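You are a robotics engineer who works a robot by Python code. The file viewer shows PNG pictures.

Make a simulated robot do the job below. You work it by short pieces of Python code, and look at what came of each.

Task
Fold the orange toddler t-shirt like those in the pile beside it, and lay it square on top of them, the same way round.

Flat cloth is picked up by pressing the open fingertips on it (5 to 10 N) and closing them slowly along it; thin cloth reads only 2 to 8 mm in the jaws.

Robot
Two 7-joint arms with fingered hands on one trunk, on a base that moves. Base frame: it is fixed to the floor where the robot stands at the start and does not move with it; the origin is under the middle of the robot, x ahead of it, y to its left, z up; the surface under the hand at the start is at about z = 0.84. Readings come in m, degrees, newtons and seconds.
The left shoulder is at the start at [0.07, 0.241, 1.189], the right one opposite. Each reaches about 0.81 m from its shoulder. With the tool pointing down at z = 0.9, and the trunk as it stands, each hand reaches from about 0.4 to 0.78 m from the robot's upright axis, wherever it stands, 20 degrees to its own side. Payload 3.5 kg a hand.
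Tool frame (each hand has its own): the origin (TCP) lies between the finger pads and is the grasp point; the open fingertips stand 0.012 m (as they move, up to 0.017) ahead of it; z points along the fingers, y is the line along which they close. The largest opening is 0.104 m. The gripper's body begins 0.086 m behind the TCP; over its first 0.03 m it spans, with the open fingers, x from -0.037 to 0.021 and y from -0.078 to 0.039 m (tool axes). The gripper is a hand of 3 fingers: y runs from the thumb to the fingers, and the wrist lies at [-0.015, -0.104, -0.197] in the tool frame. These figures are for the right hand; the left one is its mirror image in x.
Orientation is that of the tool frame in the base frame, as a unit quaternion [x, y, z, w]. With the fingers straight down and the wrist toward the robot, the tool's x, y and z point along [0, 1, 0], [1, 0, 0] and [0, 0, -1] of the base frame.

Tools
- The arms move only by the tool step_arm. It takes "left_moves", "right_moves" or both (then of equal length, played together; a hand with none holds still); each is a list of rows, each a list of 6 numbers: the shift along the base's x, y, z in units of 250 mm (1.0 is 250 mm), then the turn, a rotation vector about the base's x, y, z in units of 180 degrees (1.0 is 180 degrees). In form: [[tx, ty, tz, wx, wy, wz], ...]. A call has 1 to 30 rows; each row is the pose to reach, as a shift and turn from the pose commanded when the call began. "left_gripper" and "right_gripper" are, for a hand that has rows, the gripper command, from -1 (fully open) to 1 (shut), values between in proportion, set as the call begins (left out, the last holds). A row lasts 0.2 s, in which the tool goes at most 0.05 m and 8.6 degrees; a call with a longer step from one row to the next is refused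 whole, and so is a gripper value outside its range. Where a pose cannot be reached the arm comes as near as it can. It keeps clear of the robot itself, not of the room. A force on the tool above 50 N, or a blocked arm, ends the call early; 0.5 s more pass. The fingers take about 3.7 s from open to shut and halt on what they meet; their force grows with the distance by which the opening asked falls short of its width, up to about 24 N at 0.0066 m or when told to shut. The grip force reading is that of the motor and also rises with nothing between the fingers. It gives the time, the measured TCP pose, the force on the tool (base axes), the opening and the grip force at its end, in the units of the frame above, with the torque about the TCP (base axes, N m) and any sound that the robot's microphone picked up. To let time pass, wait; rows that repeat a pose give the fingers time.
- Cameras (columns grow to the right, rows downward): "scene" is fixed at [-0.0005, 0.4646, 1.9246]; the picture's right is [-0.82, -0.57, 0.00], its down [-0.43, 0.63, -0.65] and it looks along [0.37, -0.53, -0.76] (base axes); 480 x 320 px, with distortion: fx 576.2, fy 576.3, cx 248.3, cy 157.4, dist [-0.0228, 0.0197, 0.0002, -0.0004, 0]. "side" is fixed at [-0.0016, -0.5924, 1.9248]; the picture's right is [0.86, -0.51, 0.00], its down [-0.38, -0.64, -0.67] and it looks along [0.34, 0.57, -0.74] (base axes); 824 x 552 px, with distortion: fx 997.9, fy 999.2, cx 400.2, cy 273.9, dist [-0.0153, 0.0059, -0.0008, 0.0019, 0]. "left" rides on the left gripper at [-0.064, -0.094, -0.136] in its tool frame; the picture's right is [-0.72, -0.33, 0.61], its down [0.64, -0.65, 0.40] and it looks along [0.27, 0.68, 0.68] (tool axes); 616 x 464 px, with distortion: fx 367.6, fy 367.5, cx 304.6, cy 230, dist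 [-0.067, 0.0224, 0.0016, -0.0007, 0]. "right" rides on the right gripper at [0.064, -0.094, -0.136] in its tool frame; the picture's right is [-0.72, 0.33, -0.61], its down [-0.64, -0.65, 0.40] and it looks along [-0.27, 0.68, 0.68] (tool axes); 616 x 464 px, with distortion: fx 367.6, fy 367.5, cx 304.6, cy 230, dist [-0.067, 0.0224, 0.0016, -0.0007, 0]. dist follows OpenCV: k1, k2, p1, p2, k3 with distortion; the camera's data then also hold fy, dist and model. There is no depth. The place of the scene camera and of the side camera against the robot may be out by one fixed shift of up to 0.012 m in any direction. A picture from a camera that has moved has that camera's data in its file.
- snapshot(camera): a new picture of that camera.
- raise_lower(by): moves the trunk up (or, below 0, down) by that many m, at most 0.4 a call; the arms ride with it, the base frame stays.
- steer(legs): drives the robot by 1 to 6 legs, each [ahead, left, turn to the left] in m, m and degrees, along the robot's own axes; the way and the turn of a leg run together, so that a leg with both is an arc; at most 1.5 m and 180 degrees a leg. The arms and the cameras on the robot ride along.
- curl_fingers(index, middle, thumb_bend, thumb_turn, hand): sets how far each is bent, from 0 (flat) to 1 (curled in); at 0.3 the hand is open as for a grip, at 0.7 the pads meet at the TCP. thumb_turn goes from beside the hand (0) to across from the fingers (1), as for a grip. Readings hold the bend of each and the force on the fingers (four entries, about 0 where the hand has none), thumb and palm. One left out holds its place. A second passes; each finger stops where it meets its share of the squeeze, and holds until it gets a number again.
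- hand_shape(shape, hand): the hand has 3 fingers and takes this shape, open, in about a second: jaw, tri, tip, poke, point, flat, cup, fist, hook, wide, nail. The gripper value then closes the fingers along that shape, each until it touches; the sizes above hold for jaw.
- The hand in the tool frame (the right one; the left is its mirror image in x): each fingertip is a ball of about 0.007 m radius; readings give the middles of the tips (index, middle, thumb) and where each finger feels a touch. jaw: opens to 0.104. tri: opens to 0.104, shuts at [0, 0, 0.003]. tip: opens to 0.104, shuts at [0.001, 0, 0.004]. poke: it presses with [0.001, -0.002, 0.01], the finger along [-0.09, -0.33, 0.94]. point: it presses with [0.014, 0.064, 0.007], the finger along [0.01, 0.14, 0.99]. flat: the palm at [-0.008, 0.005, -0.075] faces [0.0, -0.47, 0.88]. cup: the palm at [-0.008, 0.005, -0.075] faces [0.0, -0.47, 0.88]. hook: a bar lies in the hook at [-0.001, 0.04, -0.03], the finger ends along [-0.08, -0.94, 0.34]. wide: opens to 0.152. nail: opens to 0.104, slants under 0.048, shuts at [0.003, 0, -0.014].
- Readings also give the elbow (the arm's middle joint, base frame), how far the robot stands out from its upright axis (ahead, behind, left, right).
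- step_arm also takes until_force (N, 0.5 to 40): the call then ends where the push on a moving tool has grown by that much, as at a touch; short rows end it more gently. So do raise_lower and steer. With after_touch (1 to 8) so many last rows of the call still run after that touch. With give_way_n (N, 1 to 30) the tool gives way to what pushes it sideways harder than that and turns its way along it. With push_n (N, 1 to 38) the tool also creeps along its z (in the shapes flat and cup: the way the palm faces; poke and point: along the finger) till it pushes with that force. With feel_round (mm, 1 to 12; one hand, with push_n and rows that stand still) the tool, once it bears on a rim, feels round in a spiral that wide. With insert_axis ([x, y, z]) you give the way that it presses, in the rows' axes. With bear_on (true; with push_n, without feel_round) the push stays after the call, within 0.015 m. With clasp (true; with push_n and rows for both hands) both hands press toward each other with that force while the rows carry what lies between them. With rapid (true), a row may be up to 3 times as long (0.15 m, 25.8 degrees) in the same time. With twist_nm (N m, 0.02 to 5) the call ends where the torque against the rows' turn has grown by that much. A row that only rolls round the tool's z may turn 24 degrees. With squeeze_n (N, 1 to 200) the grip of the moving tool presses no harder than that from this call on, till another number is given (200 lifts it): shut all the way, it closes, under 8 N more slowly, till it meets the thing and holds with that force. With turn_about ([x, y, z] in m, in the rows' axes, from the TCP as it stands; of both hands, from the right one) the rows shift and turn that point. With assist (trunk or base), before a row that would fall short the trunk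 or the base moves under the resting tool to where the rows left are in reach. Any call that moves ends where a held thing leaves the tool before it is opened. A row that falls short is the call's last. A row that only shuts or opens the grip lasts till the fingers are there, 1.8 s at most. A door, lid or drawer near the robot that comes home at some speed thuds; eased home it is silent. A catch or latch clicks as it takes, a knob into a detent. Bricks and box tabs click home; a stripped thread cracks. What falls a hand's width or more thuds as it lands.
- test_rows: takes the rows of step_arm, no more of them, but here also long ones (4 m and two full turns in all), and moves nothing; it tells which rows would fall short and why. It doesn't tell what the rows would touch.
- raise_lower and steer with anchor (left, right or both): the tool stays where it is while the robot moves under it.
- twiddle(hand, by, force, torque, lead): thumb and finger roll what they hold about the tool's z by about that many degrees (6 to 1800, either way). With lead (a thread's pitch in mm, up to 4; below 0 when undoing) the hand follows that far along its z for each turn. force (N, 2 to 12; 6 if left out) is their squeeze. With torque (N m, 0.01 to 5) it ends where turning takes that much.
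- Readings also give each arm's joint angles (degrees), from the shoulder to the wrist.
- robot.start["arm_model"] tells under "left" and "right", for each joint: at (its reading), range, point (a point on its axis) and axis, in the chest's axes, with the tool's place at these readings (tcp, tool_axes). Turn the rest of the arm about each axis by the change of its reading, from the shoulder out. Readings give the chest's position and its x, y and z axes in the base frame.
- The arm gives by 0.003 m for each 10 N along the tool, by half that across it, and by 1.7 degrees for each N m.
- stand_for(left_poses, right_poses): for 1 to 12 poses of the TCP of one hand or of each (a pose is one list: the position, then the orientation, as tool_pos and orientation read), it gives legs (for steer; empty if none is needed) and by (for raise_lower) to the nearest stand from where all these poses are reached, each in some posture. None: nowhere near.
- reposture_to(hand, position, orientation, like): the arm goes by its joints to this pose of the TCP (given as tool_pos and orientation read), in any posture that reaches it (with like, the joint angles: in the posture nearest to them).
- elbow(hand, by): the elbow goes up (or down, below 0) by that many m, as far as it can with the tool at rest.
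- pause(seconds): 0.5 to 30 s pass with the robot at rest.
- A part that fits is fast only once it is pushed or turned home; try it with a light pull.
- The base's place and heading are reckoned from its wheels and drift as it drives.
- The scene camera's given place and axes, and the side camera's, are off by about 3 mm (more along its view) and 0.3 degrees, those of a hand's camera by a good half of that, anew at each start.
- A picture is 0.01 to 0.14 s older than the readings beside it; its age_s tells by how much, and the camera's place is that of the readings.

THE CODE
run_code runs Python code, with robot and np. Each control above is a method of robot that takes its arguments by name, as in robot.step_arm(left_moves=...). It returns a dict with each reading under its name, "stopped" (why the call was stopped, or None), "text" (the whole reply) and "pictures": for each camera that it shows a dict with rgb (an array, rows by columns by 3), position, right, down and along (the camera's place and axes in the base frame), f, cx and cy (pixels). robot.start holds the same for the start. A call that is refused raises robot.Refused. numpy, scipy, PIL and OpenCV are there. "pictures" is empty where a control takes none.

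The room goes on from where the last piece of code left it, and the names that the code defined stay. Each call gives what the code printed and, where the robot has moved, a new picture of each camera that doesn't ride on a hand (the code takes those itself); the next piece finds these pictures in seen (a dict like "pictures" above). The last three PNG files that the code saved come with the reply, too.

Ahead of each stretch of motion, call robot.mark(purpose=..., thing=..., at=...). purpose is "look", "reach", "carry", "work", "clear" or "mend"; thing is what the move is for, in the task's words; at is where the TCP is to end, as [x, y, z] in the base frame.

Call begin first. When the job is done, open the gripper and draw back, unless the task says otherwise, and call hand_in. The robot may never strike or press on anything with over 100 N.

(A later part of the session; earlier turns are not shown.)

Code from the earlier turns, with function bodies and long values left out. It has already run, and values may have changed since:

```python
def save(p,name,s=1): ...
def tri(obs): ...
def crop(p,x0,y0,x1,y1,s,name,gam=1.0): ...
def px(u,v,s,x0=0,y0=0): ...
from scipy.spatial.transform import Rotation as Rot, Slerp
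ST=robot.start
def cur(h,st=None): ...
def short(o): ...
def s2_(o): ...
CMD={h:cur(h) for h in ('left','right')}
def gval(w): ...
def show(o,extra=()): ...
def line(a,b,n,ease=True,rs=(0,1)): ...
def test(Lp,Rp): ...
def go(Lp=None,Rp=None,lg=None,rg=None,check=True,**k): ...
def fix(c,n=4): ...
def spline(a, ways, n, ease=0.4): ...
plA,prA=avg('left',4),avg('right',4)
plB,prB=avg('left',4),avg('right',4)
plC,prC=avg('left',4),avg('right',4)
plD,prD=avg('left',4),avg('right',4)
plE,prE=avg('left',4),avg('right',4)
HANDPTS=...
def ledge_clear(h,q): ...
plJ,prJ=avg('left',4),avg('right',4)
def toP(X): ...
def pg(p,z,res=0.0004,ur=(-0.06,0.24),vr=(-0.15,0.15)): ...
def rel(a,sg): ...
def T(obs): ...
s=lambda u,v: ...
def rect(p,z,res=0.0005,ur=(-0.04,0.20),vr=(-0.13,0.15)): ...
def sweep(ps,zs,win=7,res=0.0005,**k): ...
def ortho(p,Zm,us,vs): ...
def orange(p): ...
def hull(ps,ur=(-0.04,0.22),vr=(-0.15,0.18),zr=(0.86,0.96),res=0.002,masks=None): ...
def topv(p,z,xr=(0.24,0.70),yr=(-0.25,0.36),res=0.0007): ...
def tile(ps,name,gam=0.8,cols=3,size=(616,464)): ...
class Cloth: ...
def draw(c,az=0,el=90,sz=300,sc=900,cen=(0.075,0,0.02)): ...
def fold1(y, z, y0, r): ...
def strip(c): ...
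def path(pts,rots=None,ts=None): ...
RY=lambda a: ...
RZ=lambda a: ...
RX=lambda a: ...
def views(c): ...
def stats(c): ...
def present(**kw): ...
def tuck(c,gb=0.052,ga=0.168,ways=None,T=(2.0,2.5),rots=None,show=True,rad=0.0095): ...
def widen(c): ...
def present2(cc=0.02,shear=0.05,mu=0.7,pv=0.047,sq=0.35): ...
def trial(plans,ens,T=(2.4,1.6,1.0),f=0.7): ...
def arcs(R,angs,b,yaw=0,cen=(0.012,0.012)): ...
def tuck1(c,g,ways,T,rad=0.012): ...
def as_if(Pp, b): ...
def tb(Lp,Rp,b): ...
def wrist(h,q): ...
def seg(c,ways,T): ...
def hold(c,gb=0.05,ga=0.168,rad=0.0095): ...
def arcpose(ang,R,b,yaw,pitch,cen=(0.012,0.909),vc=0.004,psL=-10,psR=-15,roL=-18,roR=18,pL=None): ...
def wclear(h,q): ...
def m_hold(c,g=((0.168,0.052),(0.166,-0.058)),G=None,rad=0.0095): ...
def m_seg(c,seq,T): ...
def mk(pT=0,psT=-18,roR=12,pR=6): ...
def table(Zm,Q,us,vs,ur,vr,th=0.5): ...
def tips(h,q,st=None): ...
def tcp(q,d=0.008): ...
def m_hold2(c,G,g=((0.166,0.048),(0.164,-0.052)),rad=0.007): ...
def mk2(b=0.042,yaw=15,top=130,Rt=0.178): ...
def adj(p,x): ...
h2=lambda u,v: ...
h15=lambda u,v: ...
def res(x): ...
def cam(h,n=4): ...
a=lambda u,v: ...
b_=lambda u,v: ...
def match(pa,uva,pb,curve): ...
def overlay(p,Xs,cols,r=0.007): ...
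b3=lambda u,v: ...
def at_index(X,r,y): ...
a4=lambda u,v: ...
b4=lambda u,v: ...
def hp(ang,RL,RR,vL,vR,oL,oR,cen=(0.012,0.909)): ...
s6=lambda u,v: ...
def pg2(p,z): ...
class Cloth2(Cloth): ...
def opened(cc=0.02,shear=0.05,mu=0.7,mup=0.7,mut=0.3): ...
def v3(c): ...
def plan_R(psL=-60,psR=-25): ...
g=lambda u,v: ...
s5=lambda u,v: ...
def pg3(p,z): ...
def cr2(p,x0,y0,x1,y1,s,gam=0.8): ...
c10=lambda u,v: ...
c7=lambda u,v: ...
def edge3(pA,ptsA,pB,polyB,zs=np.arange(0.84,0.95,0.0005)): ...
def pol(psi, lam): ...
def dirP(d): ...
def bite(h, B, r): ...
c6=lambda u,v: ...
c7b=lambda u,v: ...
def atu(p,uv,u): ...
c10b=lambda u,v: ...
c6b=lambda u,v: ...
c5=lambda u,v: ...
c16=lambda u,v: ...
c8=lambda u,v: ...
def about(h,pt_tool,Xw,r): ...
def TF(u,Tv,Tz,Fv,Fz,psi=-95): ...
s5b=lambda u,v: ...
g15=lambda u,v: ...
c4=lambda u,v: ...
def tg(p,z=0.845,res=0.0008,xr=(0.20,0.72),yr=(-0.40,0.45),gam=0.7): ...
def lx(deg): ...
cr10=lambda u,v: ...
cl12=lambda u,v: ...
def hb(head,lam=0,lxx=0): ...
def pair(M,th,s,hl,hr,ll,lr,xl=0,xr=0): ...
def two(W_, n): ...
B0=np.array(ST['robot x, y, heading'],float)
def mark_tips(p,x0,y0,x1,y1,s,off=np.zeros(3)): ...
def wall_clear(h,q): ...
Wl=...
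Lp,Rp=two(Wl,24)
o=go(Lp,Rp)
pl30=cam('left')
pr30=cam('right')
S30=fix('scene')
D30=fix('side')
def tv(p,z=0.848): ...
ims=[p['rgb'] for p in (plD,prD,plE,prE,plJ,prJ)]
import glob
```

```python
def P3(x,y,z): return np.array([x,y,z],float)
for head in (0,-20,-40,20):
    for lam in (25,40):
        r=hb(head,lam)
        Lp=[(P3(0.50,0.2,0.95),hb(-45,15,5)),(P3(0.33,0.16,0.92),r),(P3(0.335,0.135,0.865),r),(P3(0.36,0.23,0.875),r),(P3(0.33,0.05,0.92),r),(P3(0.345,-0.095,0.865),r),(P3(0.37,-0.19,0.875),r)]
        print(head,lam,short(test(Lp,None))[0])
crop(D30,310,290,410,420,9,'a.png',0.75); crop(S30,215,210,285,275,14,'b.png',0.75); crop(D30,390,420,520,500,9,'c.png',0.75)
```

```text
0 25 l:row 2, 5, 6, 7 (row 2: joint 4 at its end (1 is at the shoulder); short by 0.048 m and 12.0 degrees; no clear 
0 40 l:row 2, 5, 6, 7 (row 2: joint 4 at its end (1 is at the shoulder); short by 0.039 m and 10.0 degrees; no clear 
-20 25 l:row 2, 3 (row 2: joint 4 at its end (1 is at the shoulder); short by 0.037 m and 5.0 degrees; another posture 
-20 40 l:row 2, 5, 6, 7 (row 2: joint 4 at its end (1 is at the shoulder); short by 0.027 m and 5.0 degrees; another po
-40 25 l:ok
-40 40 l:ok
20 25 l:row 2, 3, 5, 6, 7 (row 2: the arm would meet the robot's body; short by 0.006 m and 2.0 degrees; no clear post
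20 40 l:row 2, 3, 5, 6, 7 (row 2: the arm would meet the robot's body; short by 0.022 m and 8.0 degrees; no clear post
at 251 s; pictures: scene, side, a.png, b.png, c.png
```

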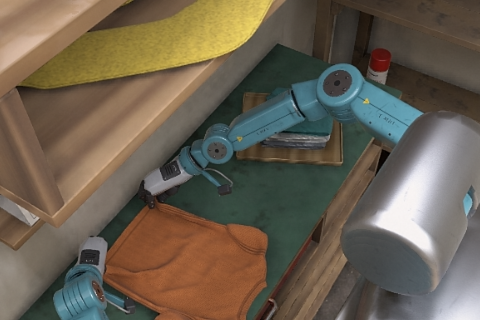

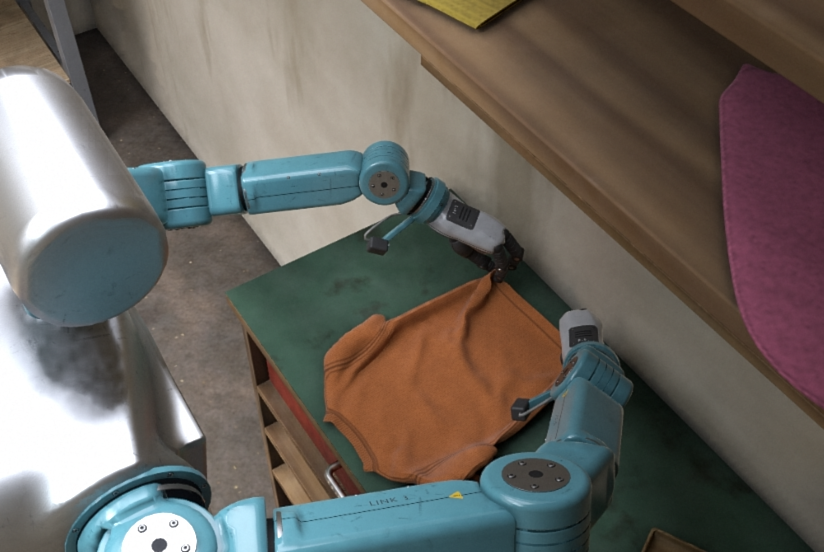

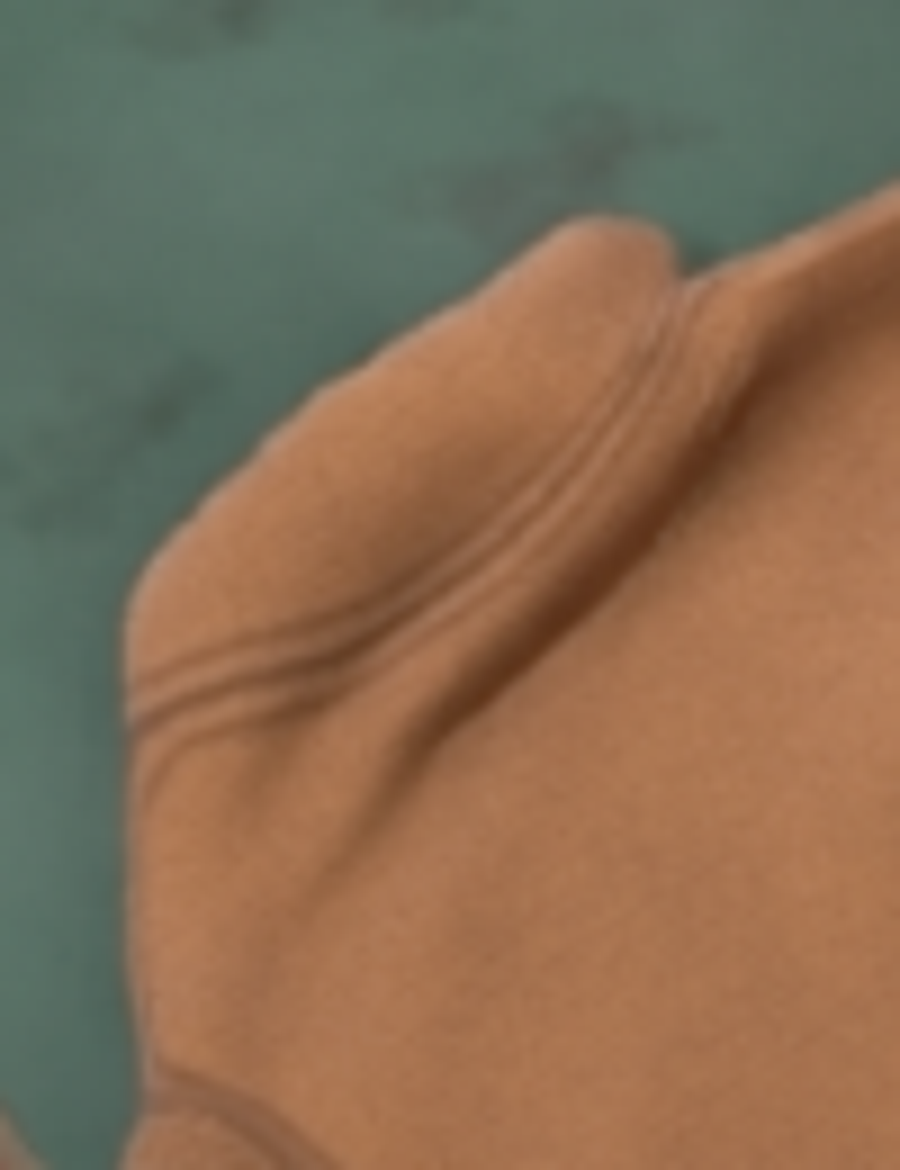

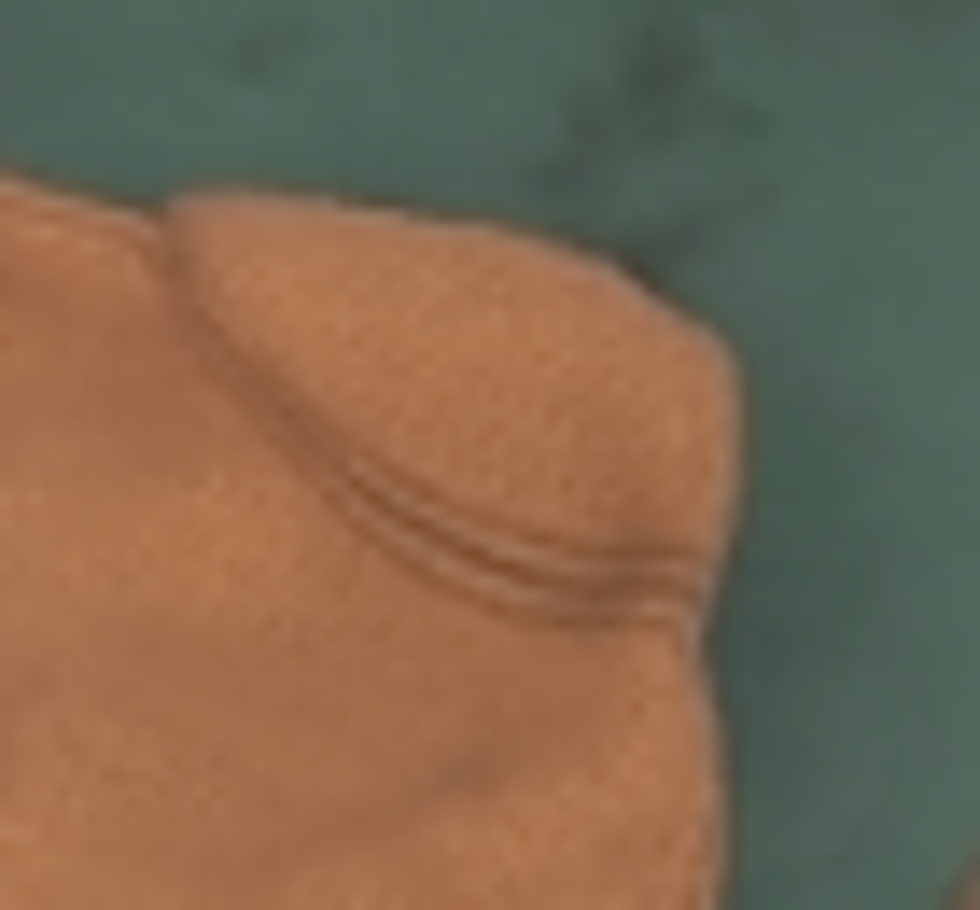

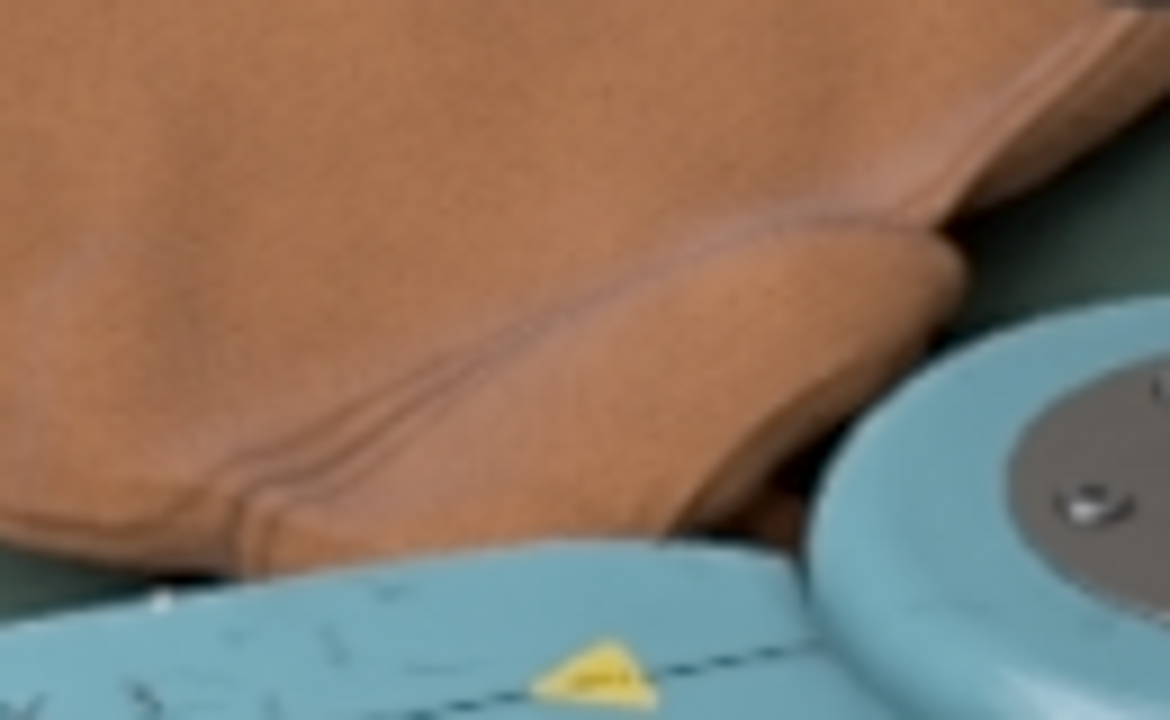

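```python
yc=0.03
def mir(q): 
    p,r=q; M=np.diag([1,-1,1.]); Rm_=M@r.as_matrix()@np.diag([-1,1,1.]); return (P3(p[0],2*yc-p[1],p[2]),Rot.from_matrix(Rm_))
sw=[(P3(0.58,0.16,0.92),hb(-54,10,14)),(P3(0.42,0.18,0.94),hb(-48,22,4)),(P3(0.31,0.16,0.885),hb(-42,35)),(P3(0.35,0.135,0.865),hb(-42,35)),(P3(0.38,0.23,0.875),hb(-42,35))]
for b in [tuple(B0),(-0.08,0.03,0),(-0.03,0.03,0)]:
    print(b,'sweep',s2_(tb(sw,[mir(q) for q in sw],b)))
    for nm,far_same in (('far=same',True),('near=same',False)):
        if far_same:
            hem=[(P3(0.595,y,z),hb(-75,l,20)) for y,z,l in ((0.165,0.90,25),(0.16,0.86,25),(0.115,0.905,12),(0.06,0.875,0),(0.03,0.875,0))]
            slv=[(P3(0.365,y,z),hb(85,0,0)) for y,z in ((0.22,0.90),(0.21,0.855),(0.09,0.975),(-0.02,0.875),(-0.05,0.875))]
            L1_,R1_=hem,slv
        else:
            hem=[(P3(0.595,y,z),hb(70,l,22)) for y,z,l in ((0.165,0.90,0),(0.16,0.86,0),(0.115,0.905,0),(0.06,0.875,0),(0.03,0.875,0))]
            slv=[(P3(0.365,y,z),hb(-88,0,0)) for y,z in ((0.22,0.90),(0.21,0.855),(0.09,0.975),(-0.02,0.875),(-0.05,0.875))]
            L1_,R1_=slv,hem
        mid=(P3(0.42,0.2,0.96),hb(-60,15,5)); 
        L2_=[mir(q) for q in R1_]; R2_=[mir(q) for q in L1_]
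        print('  ',nm,s2_(tb(sw+[mid]+L1_+[mid]+L2_,[mir(q) for q in sw]+[mir(mid)]+R1_+[mir(mid)]+R2_,b)))
```

```text
(np.float64(-0.0575), np.float64(0.0301), np.float64(-0.7)) sweep ['l:ok', 'r:ok']
   far=same ['l:ok', 'r:ok']
   near=same ['l:ok', 'r:ok']
(-0.08, 0.03, 0) sweep ['l:ok', 'r:ok']
   far=same ['l:ok', 'r:ok']
   near=same ['l:row 13, 14, 15 (row 13: the arm is stretched; short by 0.012 m and 1.0 de', 'r:row 7, 8, 9 (row 7: the arm is stretched; short by 0.008 m and 0.0 degree']
(-0.03, 0.03, 0) sweep ['l:ok', 'r:ok']
   far=same ['l:ok', 'r:ok']
   near=same ['l:ok', 'r:ok']
at 251 s; pictures: scene, side
```

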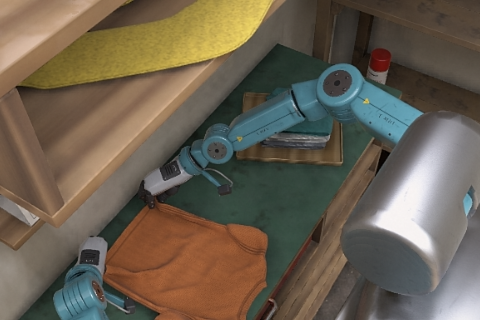

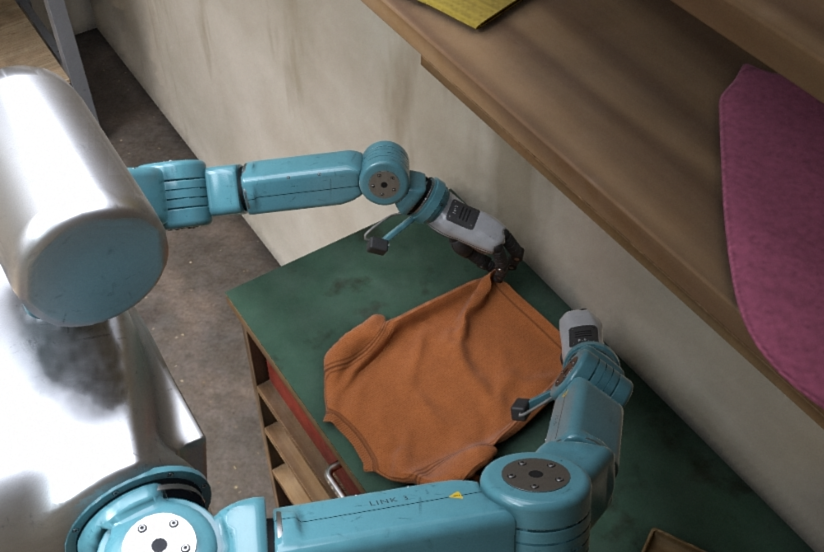

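```python
robot.mark(purpose='mend',thing='orange t-shirt: let go of the hem and reach for the curled sleeves',at=[0.32,0.15,0.905])
pL,rL=CMD['left']; pR,rR=CMD['right']
rL2=hb(-52,-6,18)
a=[(pL+P3(0,-0.003,0.001),Slerp([0,1],Rot.concatenate([rL,rL2]))(0.5)),(pL+P3(0,-0.006,0.002),rL2)]
print(s2_(test(a,None)))
hL=(P3(0.315,0.155,0.905),hb(-42,35)); hR=(P3(0.335,-0.115,0.905),hb(48,35))
Lp=a+[a[-1]]*2+spline(a[-1],[(pL+P3(-0.008,-0.003,0.04),rL2),(P3(0.46,0.17,0.945),hb(-48,18,6)),hL],15)
Rp=[(pR,rR)]*4+spline((pR,rR),[(pR+P3(-0.006,-0.002,0.045),rR),(P3(0.47,-0.09,0.945),hb(52,20,6)),hR],15)
print(s2_(test(Lp,Rp)))
o=go(Lp[:6],Rp[:6],lg=gval(0.03),rg=gval(0.03))
o=go(Lp[6:],Rp[6:],lg=gval(0.06),rg=gval(0.06)); show(o)
pl31=cam('left'); pr31=cam('right'); S31=fix('scene'); D31=fix('side')
save(np.hstack([pl31['rgb'],pr31['rgb']]),'a.png',1.5); save(tv(D31),'b.png'); save(tv(S31),'c.png')
```

```text
['l:ok', 'r:ok']
['l:ok', 'r:ok']
t 256.0 stopped None
left [0.3151, 0.1547, 0.9052] F [-0.2, -0.4, -1.5] open 0.0585 gf 0.0 ff [0.0, 0.0, 0.1, 0.0, 0.1, 0.0] tips [[-0.0073, 0.0371, 0.0037], [0.0102, 0.037, 0.0047], [-0.0009, -0.0381, 0.0038]]
right [0.3345, -0.1151, 0.9047] F [0.6, 0.7, 0.1] open 0.059 gf 0.1 ff [0.0, 0.0, 0.1, 0.0, 0.0, 0.1] tips [[0.0053, 0.0369, 0.0036], [-0.0115, 0.037, 0.0039], [0.0004, -0.0382, 0.0029]]
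at 256 s; pictures: scene, side, a.png, b.png, c.png
```

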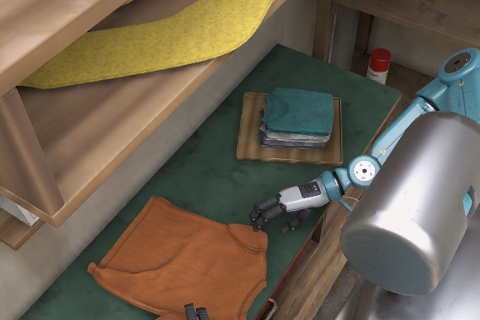

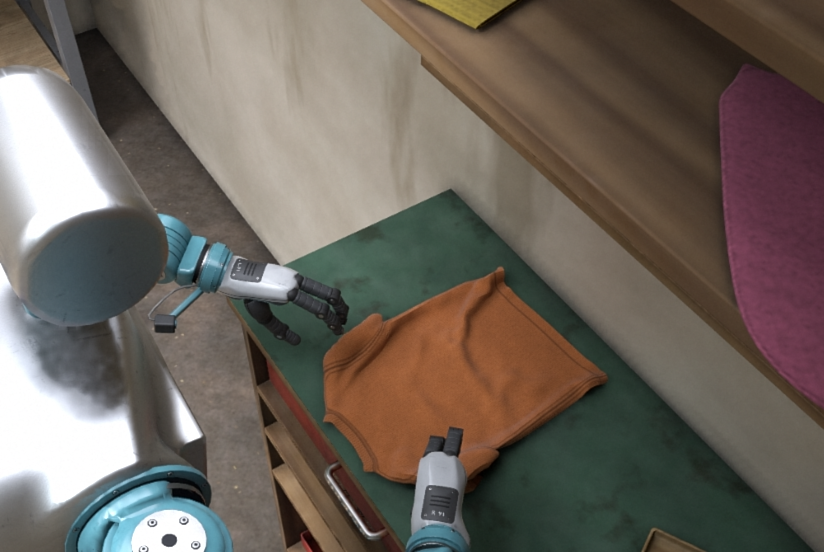

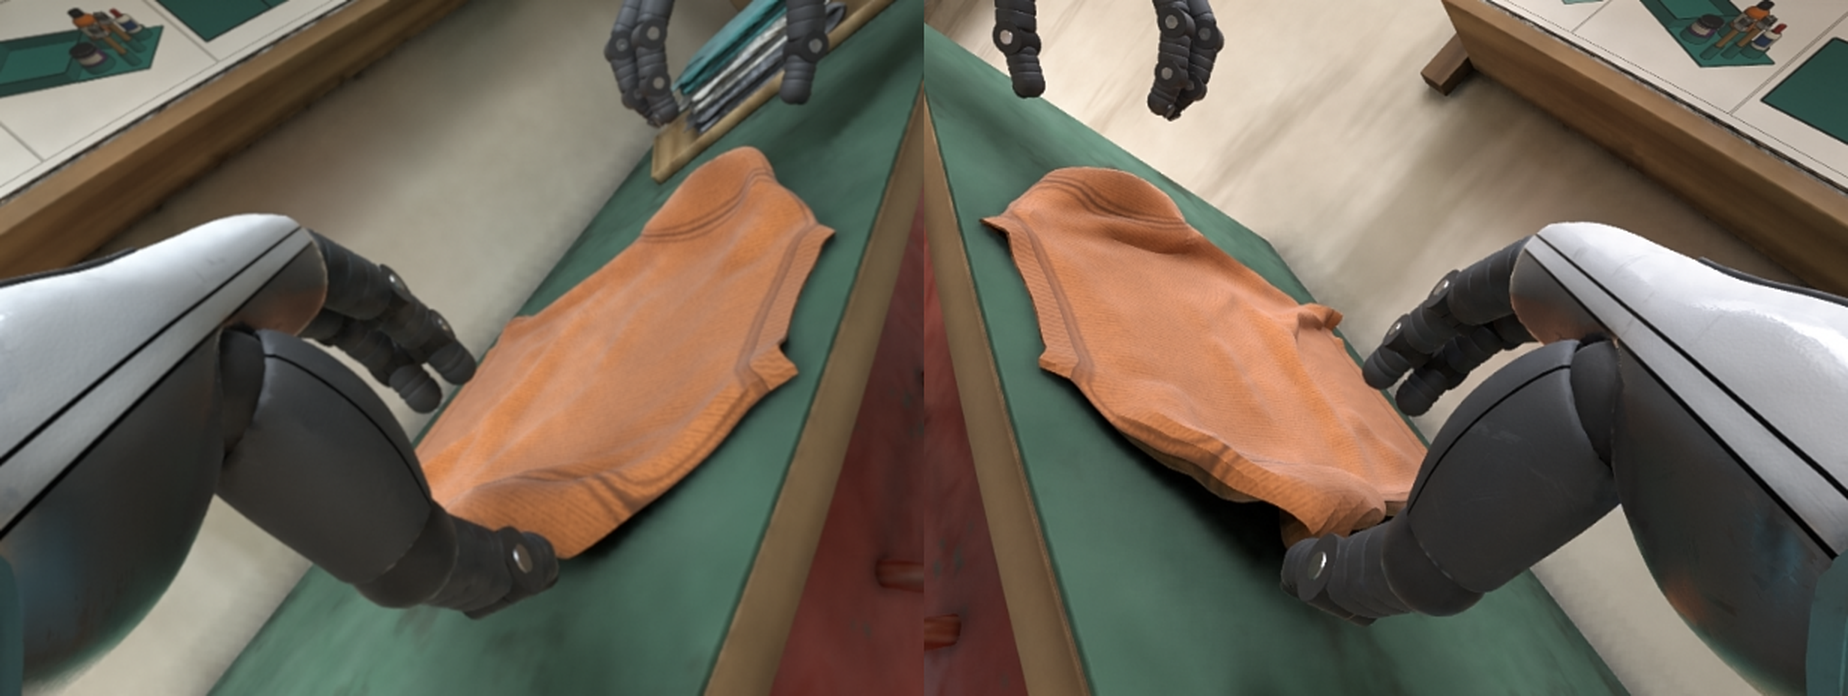

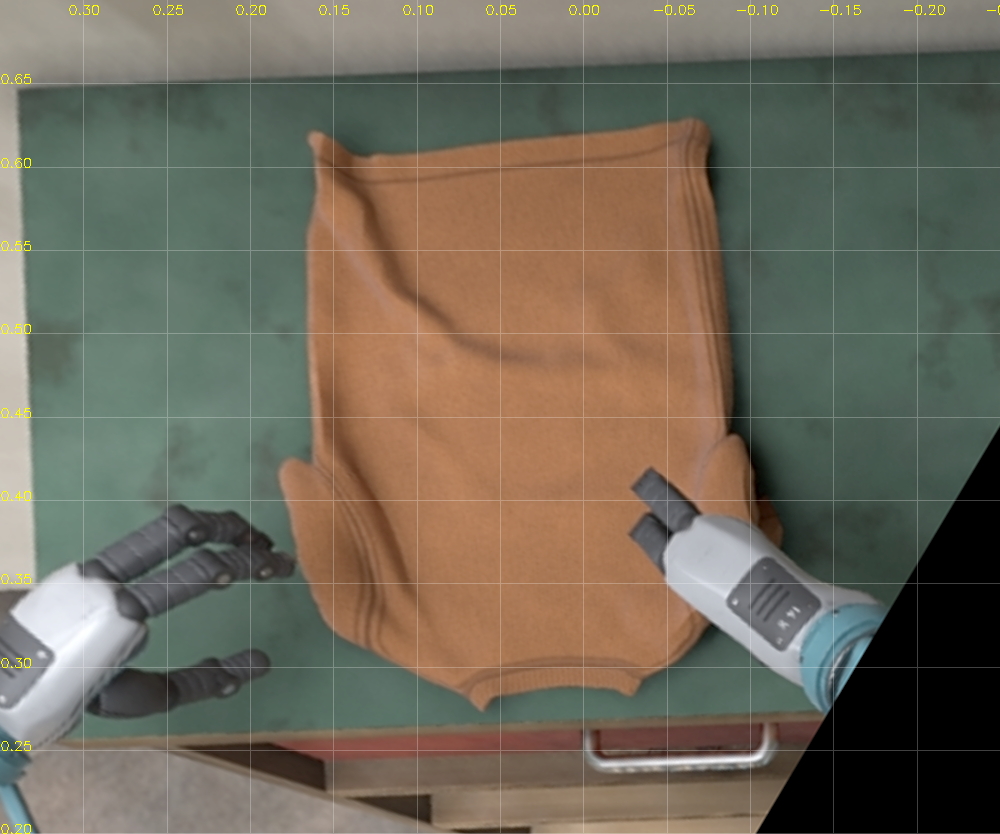

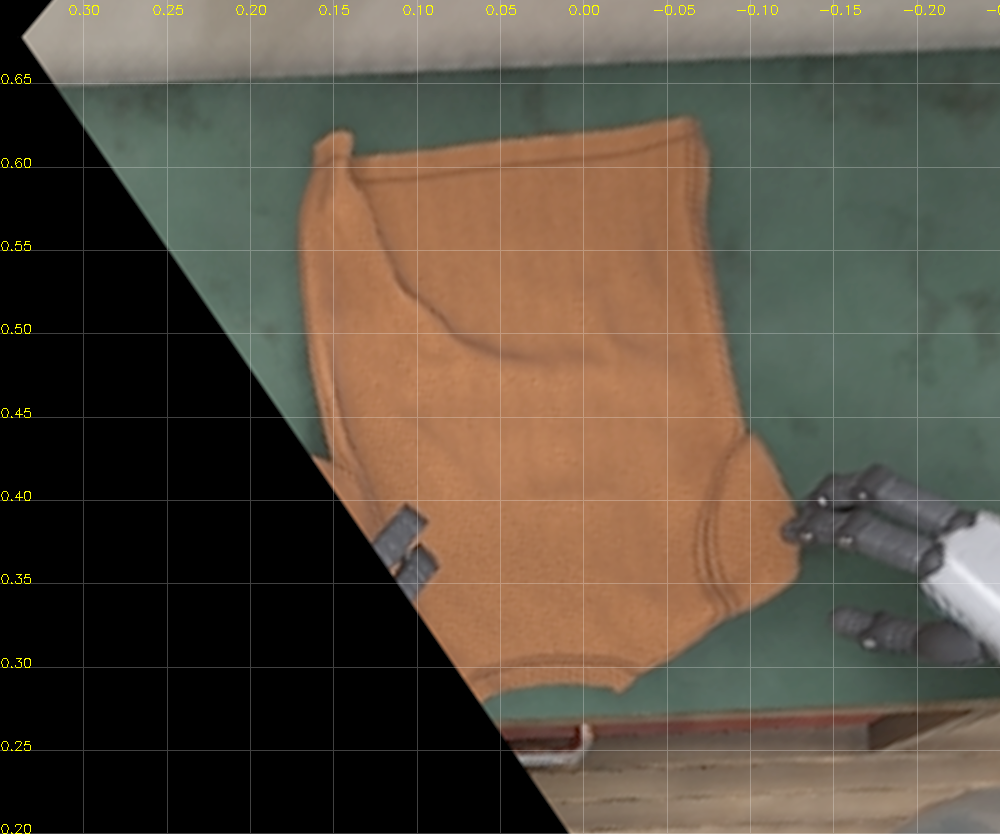

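```python
crop(pr31,90,230,340,420,6,'a.png',0.5); crop(pl31,270,230,520,420,6,'b.png',0.5); 
save(np.hstack([cr2(pl31,410,80,570,200,6,0.7),cr2(pr31,30,90,190,210,6,0.7)]),'c.png')
```

```text
at 256 s; pictures: a.png, b.png, c.png
```

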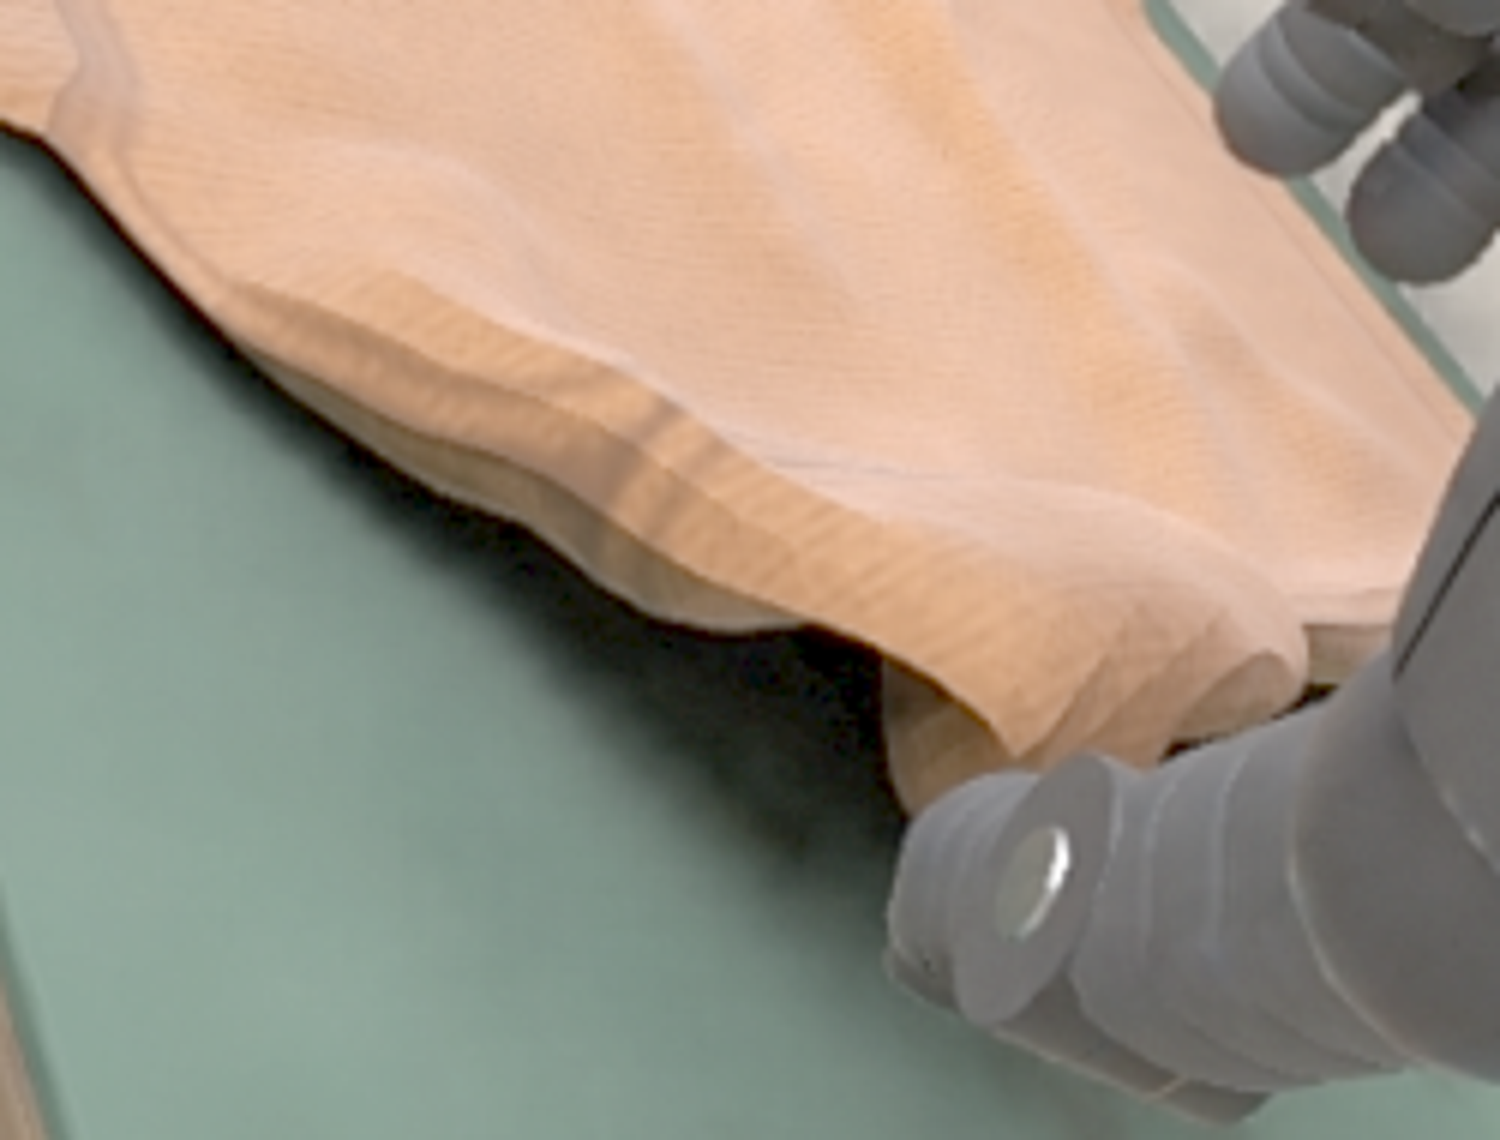

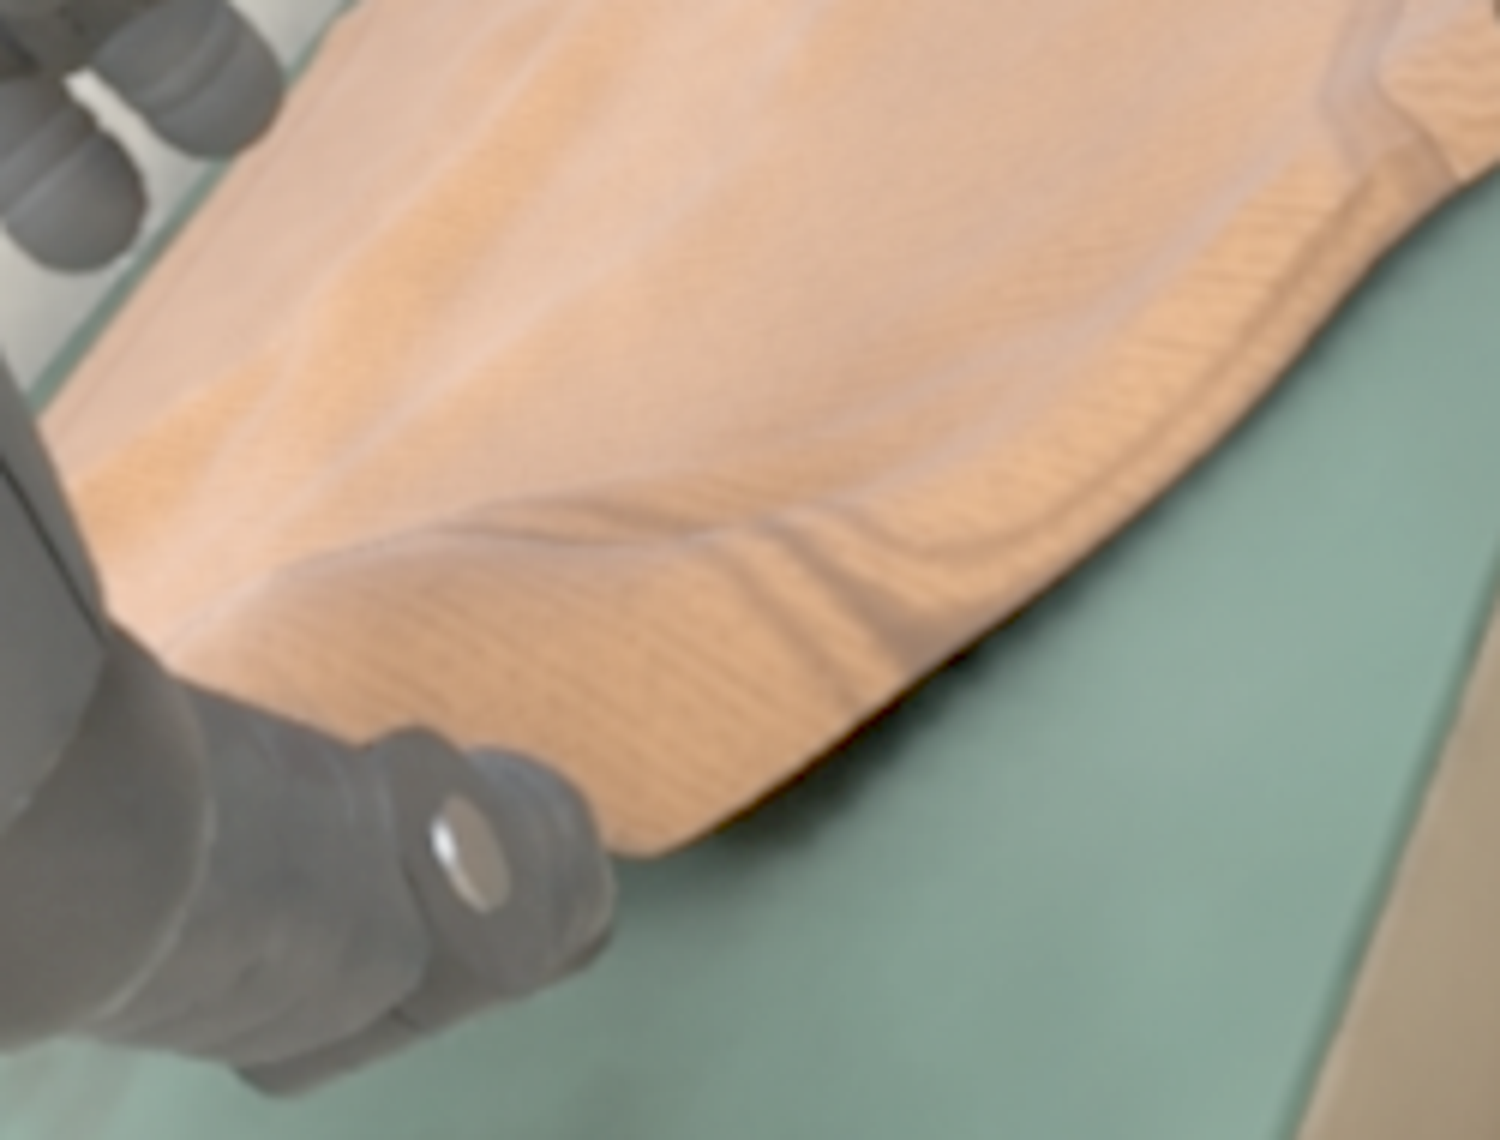

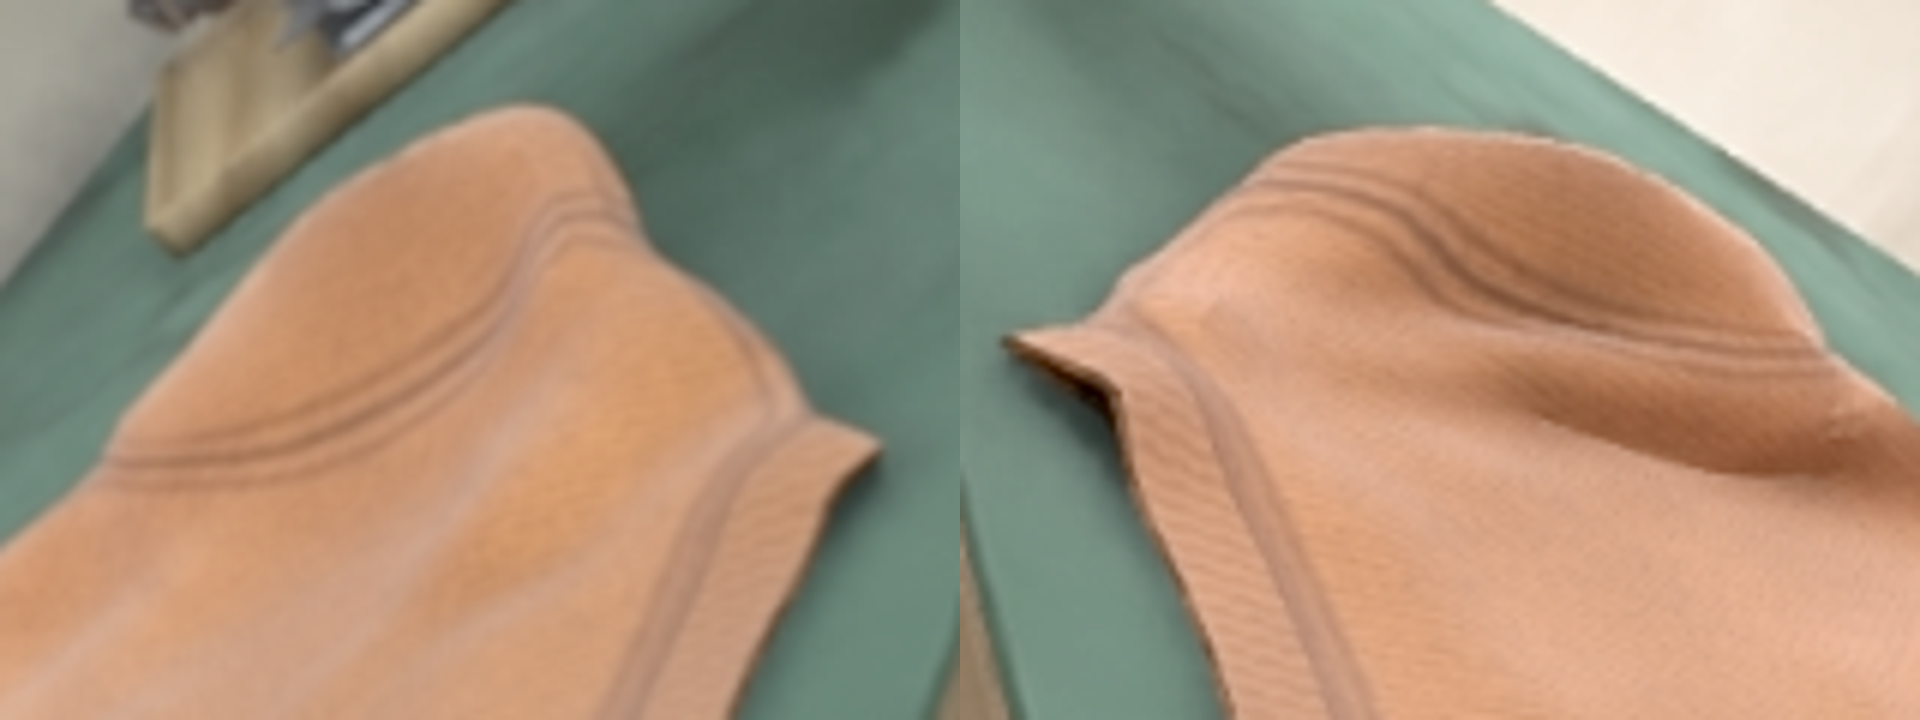

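```python
def TT(obs):
    X,e=tri(obs); return np.round(X,4),np.round(e,4)
ra=lambda u,v: px(u,v,6,90,230); lb=lambda u,v: px(u,v,6,270,230)
lc=lambda u,v: px(u,v,6,410,80); rc=lambda u,v: px(u-960,v,6,30,90)
d9=lambda u,v: px(u,v,9,310,290); s14=lambda u,v: px(u,v,14,215,210)
print('R collar tip',TT([(pl31,lc(882,447)),(pr31,(1041/1.5-616,366/1.5))]),TT([(D31,(364,470)),(S31,(266,286))]))
print('L collar tip',TT([(pr31,rc(1002,342)),(pl31,(797/1.5,373/1.5)),(D31,(323,420))]))
print('R armhole top',TT([(pl31,lc(600,208)),(pr31,ra(660,410))]),TT([(S31,s14(700,575)),(pr31,ra(640,460))]))
print('R dome corner',TT([(S31,s14(735,370)),(pr31,ra(1020,750))]),TT([(pl31,lc(560,115)),(pr31,ra(1020,700))]))
print('R armpit',TT([(S31,s14(160,220)),(pr31,ra(1305,625)),(pl31,lc(105,462))]))
print('L armhole top',TT([(pr31,rc(1270,180)),(pl31,lb(790,550))]),TT([(D31,d9(130,700)),(pl31,lb(860,640))]))
print('L dome corner',TT([(D31,d9(135,600)),(pl31,lb(640,852))]))
print('L armpit',TT([(D31,d9(688,290)),(pr31,rc(1825,355))]))
crop(D31,440,430,520,510,12,'a.png',0.6); crop(D31,470,255,620,400,7,'b.png',0.7)
```

```text
R collar tip (array([ 0.2833, -0.0259,  0.842 ]), array([0.0007, 0.0007])) (array([ 0.2863, -0.0241,  0.8414]), array([0.0008, 0.0008]))
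L collar tip (array([0.2747, 0.0656, 0.8417]), array([0.0005, 0.0021, 0.0017]))
R armhole top (array([ 0.3231, -0.0793,  0.8655]), array([0.0018, 0.0018])) (array([ 0.3278, -0.0806,  0.8622]), array([0.002, 0.002]))
R dome corner (array([ 0.3452, -0.115 ,  0.867 ]), array([0.0022, 0.0022])) (array([ 0.3402, -0.1151,  0.8707]), array([0.003, 0.003]))
R armpit (array([ 0.4334, -0.0924,  0.8608]), array([0.0039, 0.0018, 0.0035]))
L armhole top (array([0.3147, 0.1275, 0.8547]), array([0.0039, 0.0039])) (array([0.3131, 0.132 , 0.8509]), array([0.0013, 0.0013]))
L dome corner (array([0.326 , 0.1534, 0.8475]), array([0.002, 0.002]))
L armpit (array([0.4174, 0.1517, 0.8622]), array([0.0026, 0.0026]))
at 256 s; pictures: a.png, b.png
```

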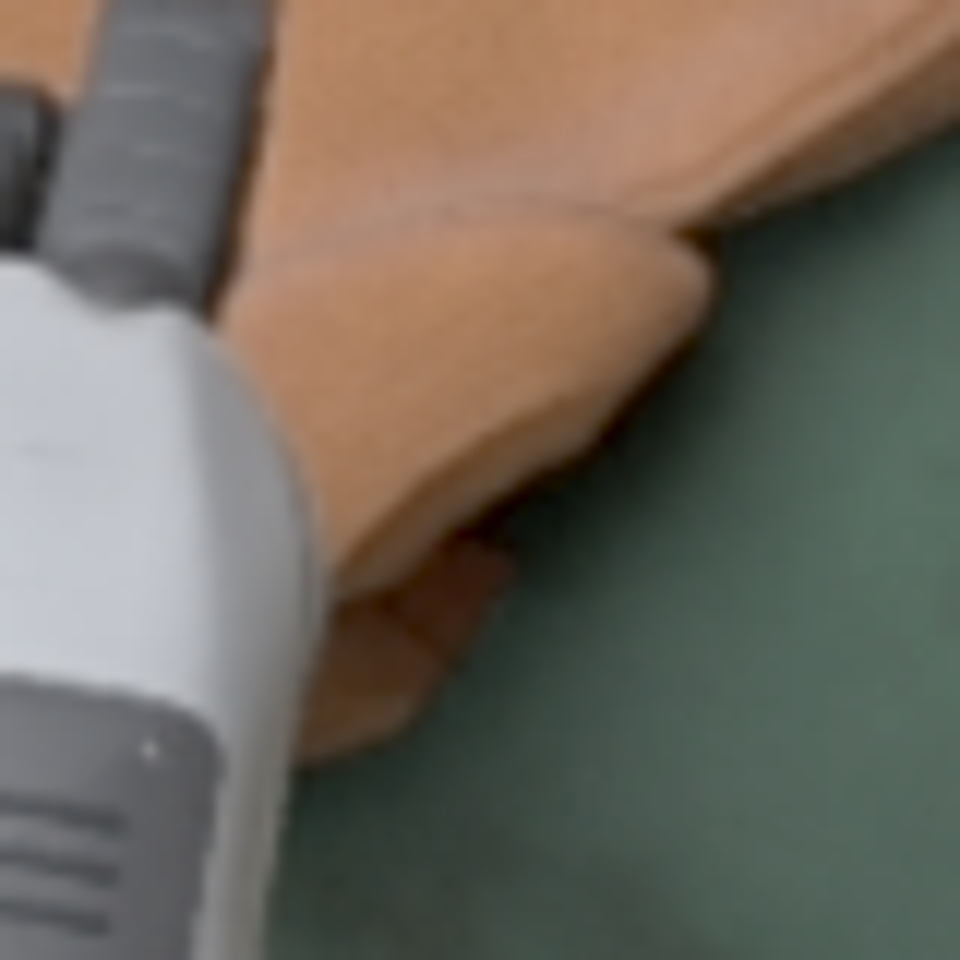

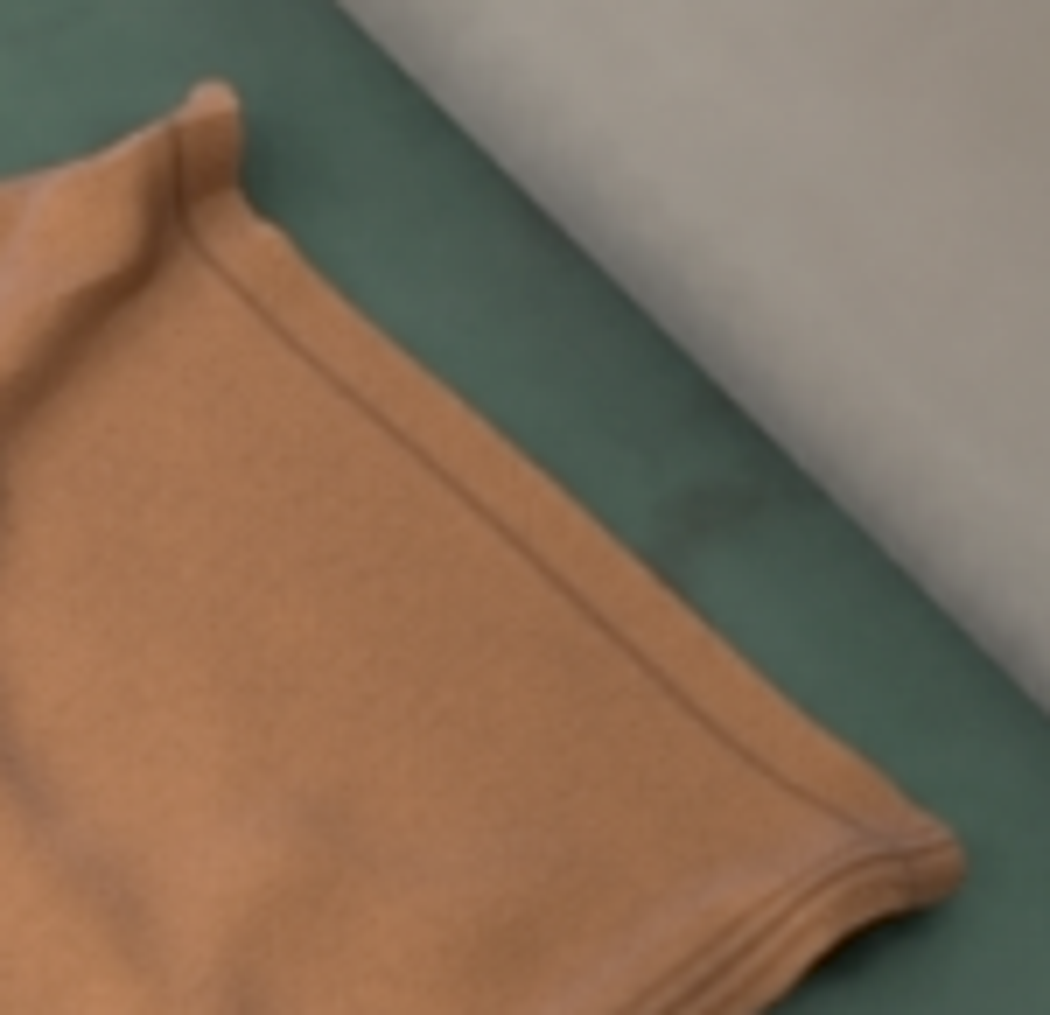

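```python
def th(h,X,r): return (np.array(X,float)-r.apply(ST[h+'_fingertips'][2]),r)
def hd(deg): return np.array([np.cos(np.radians(deg)),np.sin(np.radians(deg)),0])
rLs=hb(-40,38); rRs=hb(44,38)
EL=P3(0.317,0.136,0.8492); ER=P3(0.333,-0.095,0.8505)
L0=th('left',EL-hd(-30)*0.02,rLs); L1=th('left',EL+hd(-30)*0.018,rLs)
R0_=th('right',ER-hd(33)*0.02,rRs); R1=th('right',ER+hd(33)*0.022,rRs)
Lp=spline(CMD['left'],[L0],5)+line(L0,L1,5); Rp=spline(CMD['right'],[R0_],5)+line(R0_,R1,5)
print(s2_(test(Lp,Rp)))
robot.mark(purpose='mend',thing='orange t-shirt: uncurl both sleeves',at=L1[0].tolist())
o=go(Lp,Rp); show(o)
def wt(h): q=cur(h); return [np.round(q[0]+q[1].apply(t),4) for t in ST[h+'_fingertips']]
print(wt('left'),wt('right'))
pl32=cam('left'); pr32=cam('right'); D32=fix('side')
save(np.hstack([cr2(pl32,200,150,560,440,2,0.6),cr2(pr32,56,150,416,440,2,0.6)]),'a.png',1.3); save(tv(D32),'b.png')
```

```text
['l:ok', 'r:ok']
t 258.4 stopped None
left [0.355, 0.1094, 0.8758] F [-0.5, 0.7, -1.2] open 0.0585 gf 0.1 ff [0.0, 0.0, 0.0, 0.1, 0.1, 0.0] tips [[-0.0073, 0.0371, 0.0037], [0.0102, 0.037, 0.0047], [-0.0009, -0.0381, 0.0038]]
right [0.3721, -0.0642, 0.876] F [0.1, 0.4, -0.6] open 0.059 gf 0.1 ff [0.0, 0.1, 0.0, 0.0, 0.1, 0.0] tips [[0.0053, 0.0369, 0.0036], [-0.0115, 0.037, 0.0039], [0.0004, -0.0382, 0.0029]]
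[array([0.3745, 0.0834, 0.8956]), array([0.3861, 0.0965, 0.8947]), array([0.3332, 0.1266, 0.8495])] [array([ 0.3909, -0.0386,  0.8958]), array([ 0.4028, -0.0505,  0.8957]), array([ 0.3515, -0.0837,  0.8502])]
at 259 s; pictures: scene, side, a.png, b.png
```

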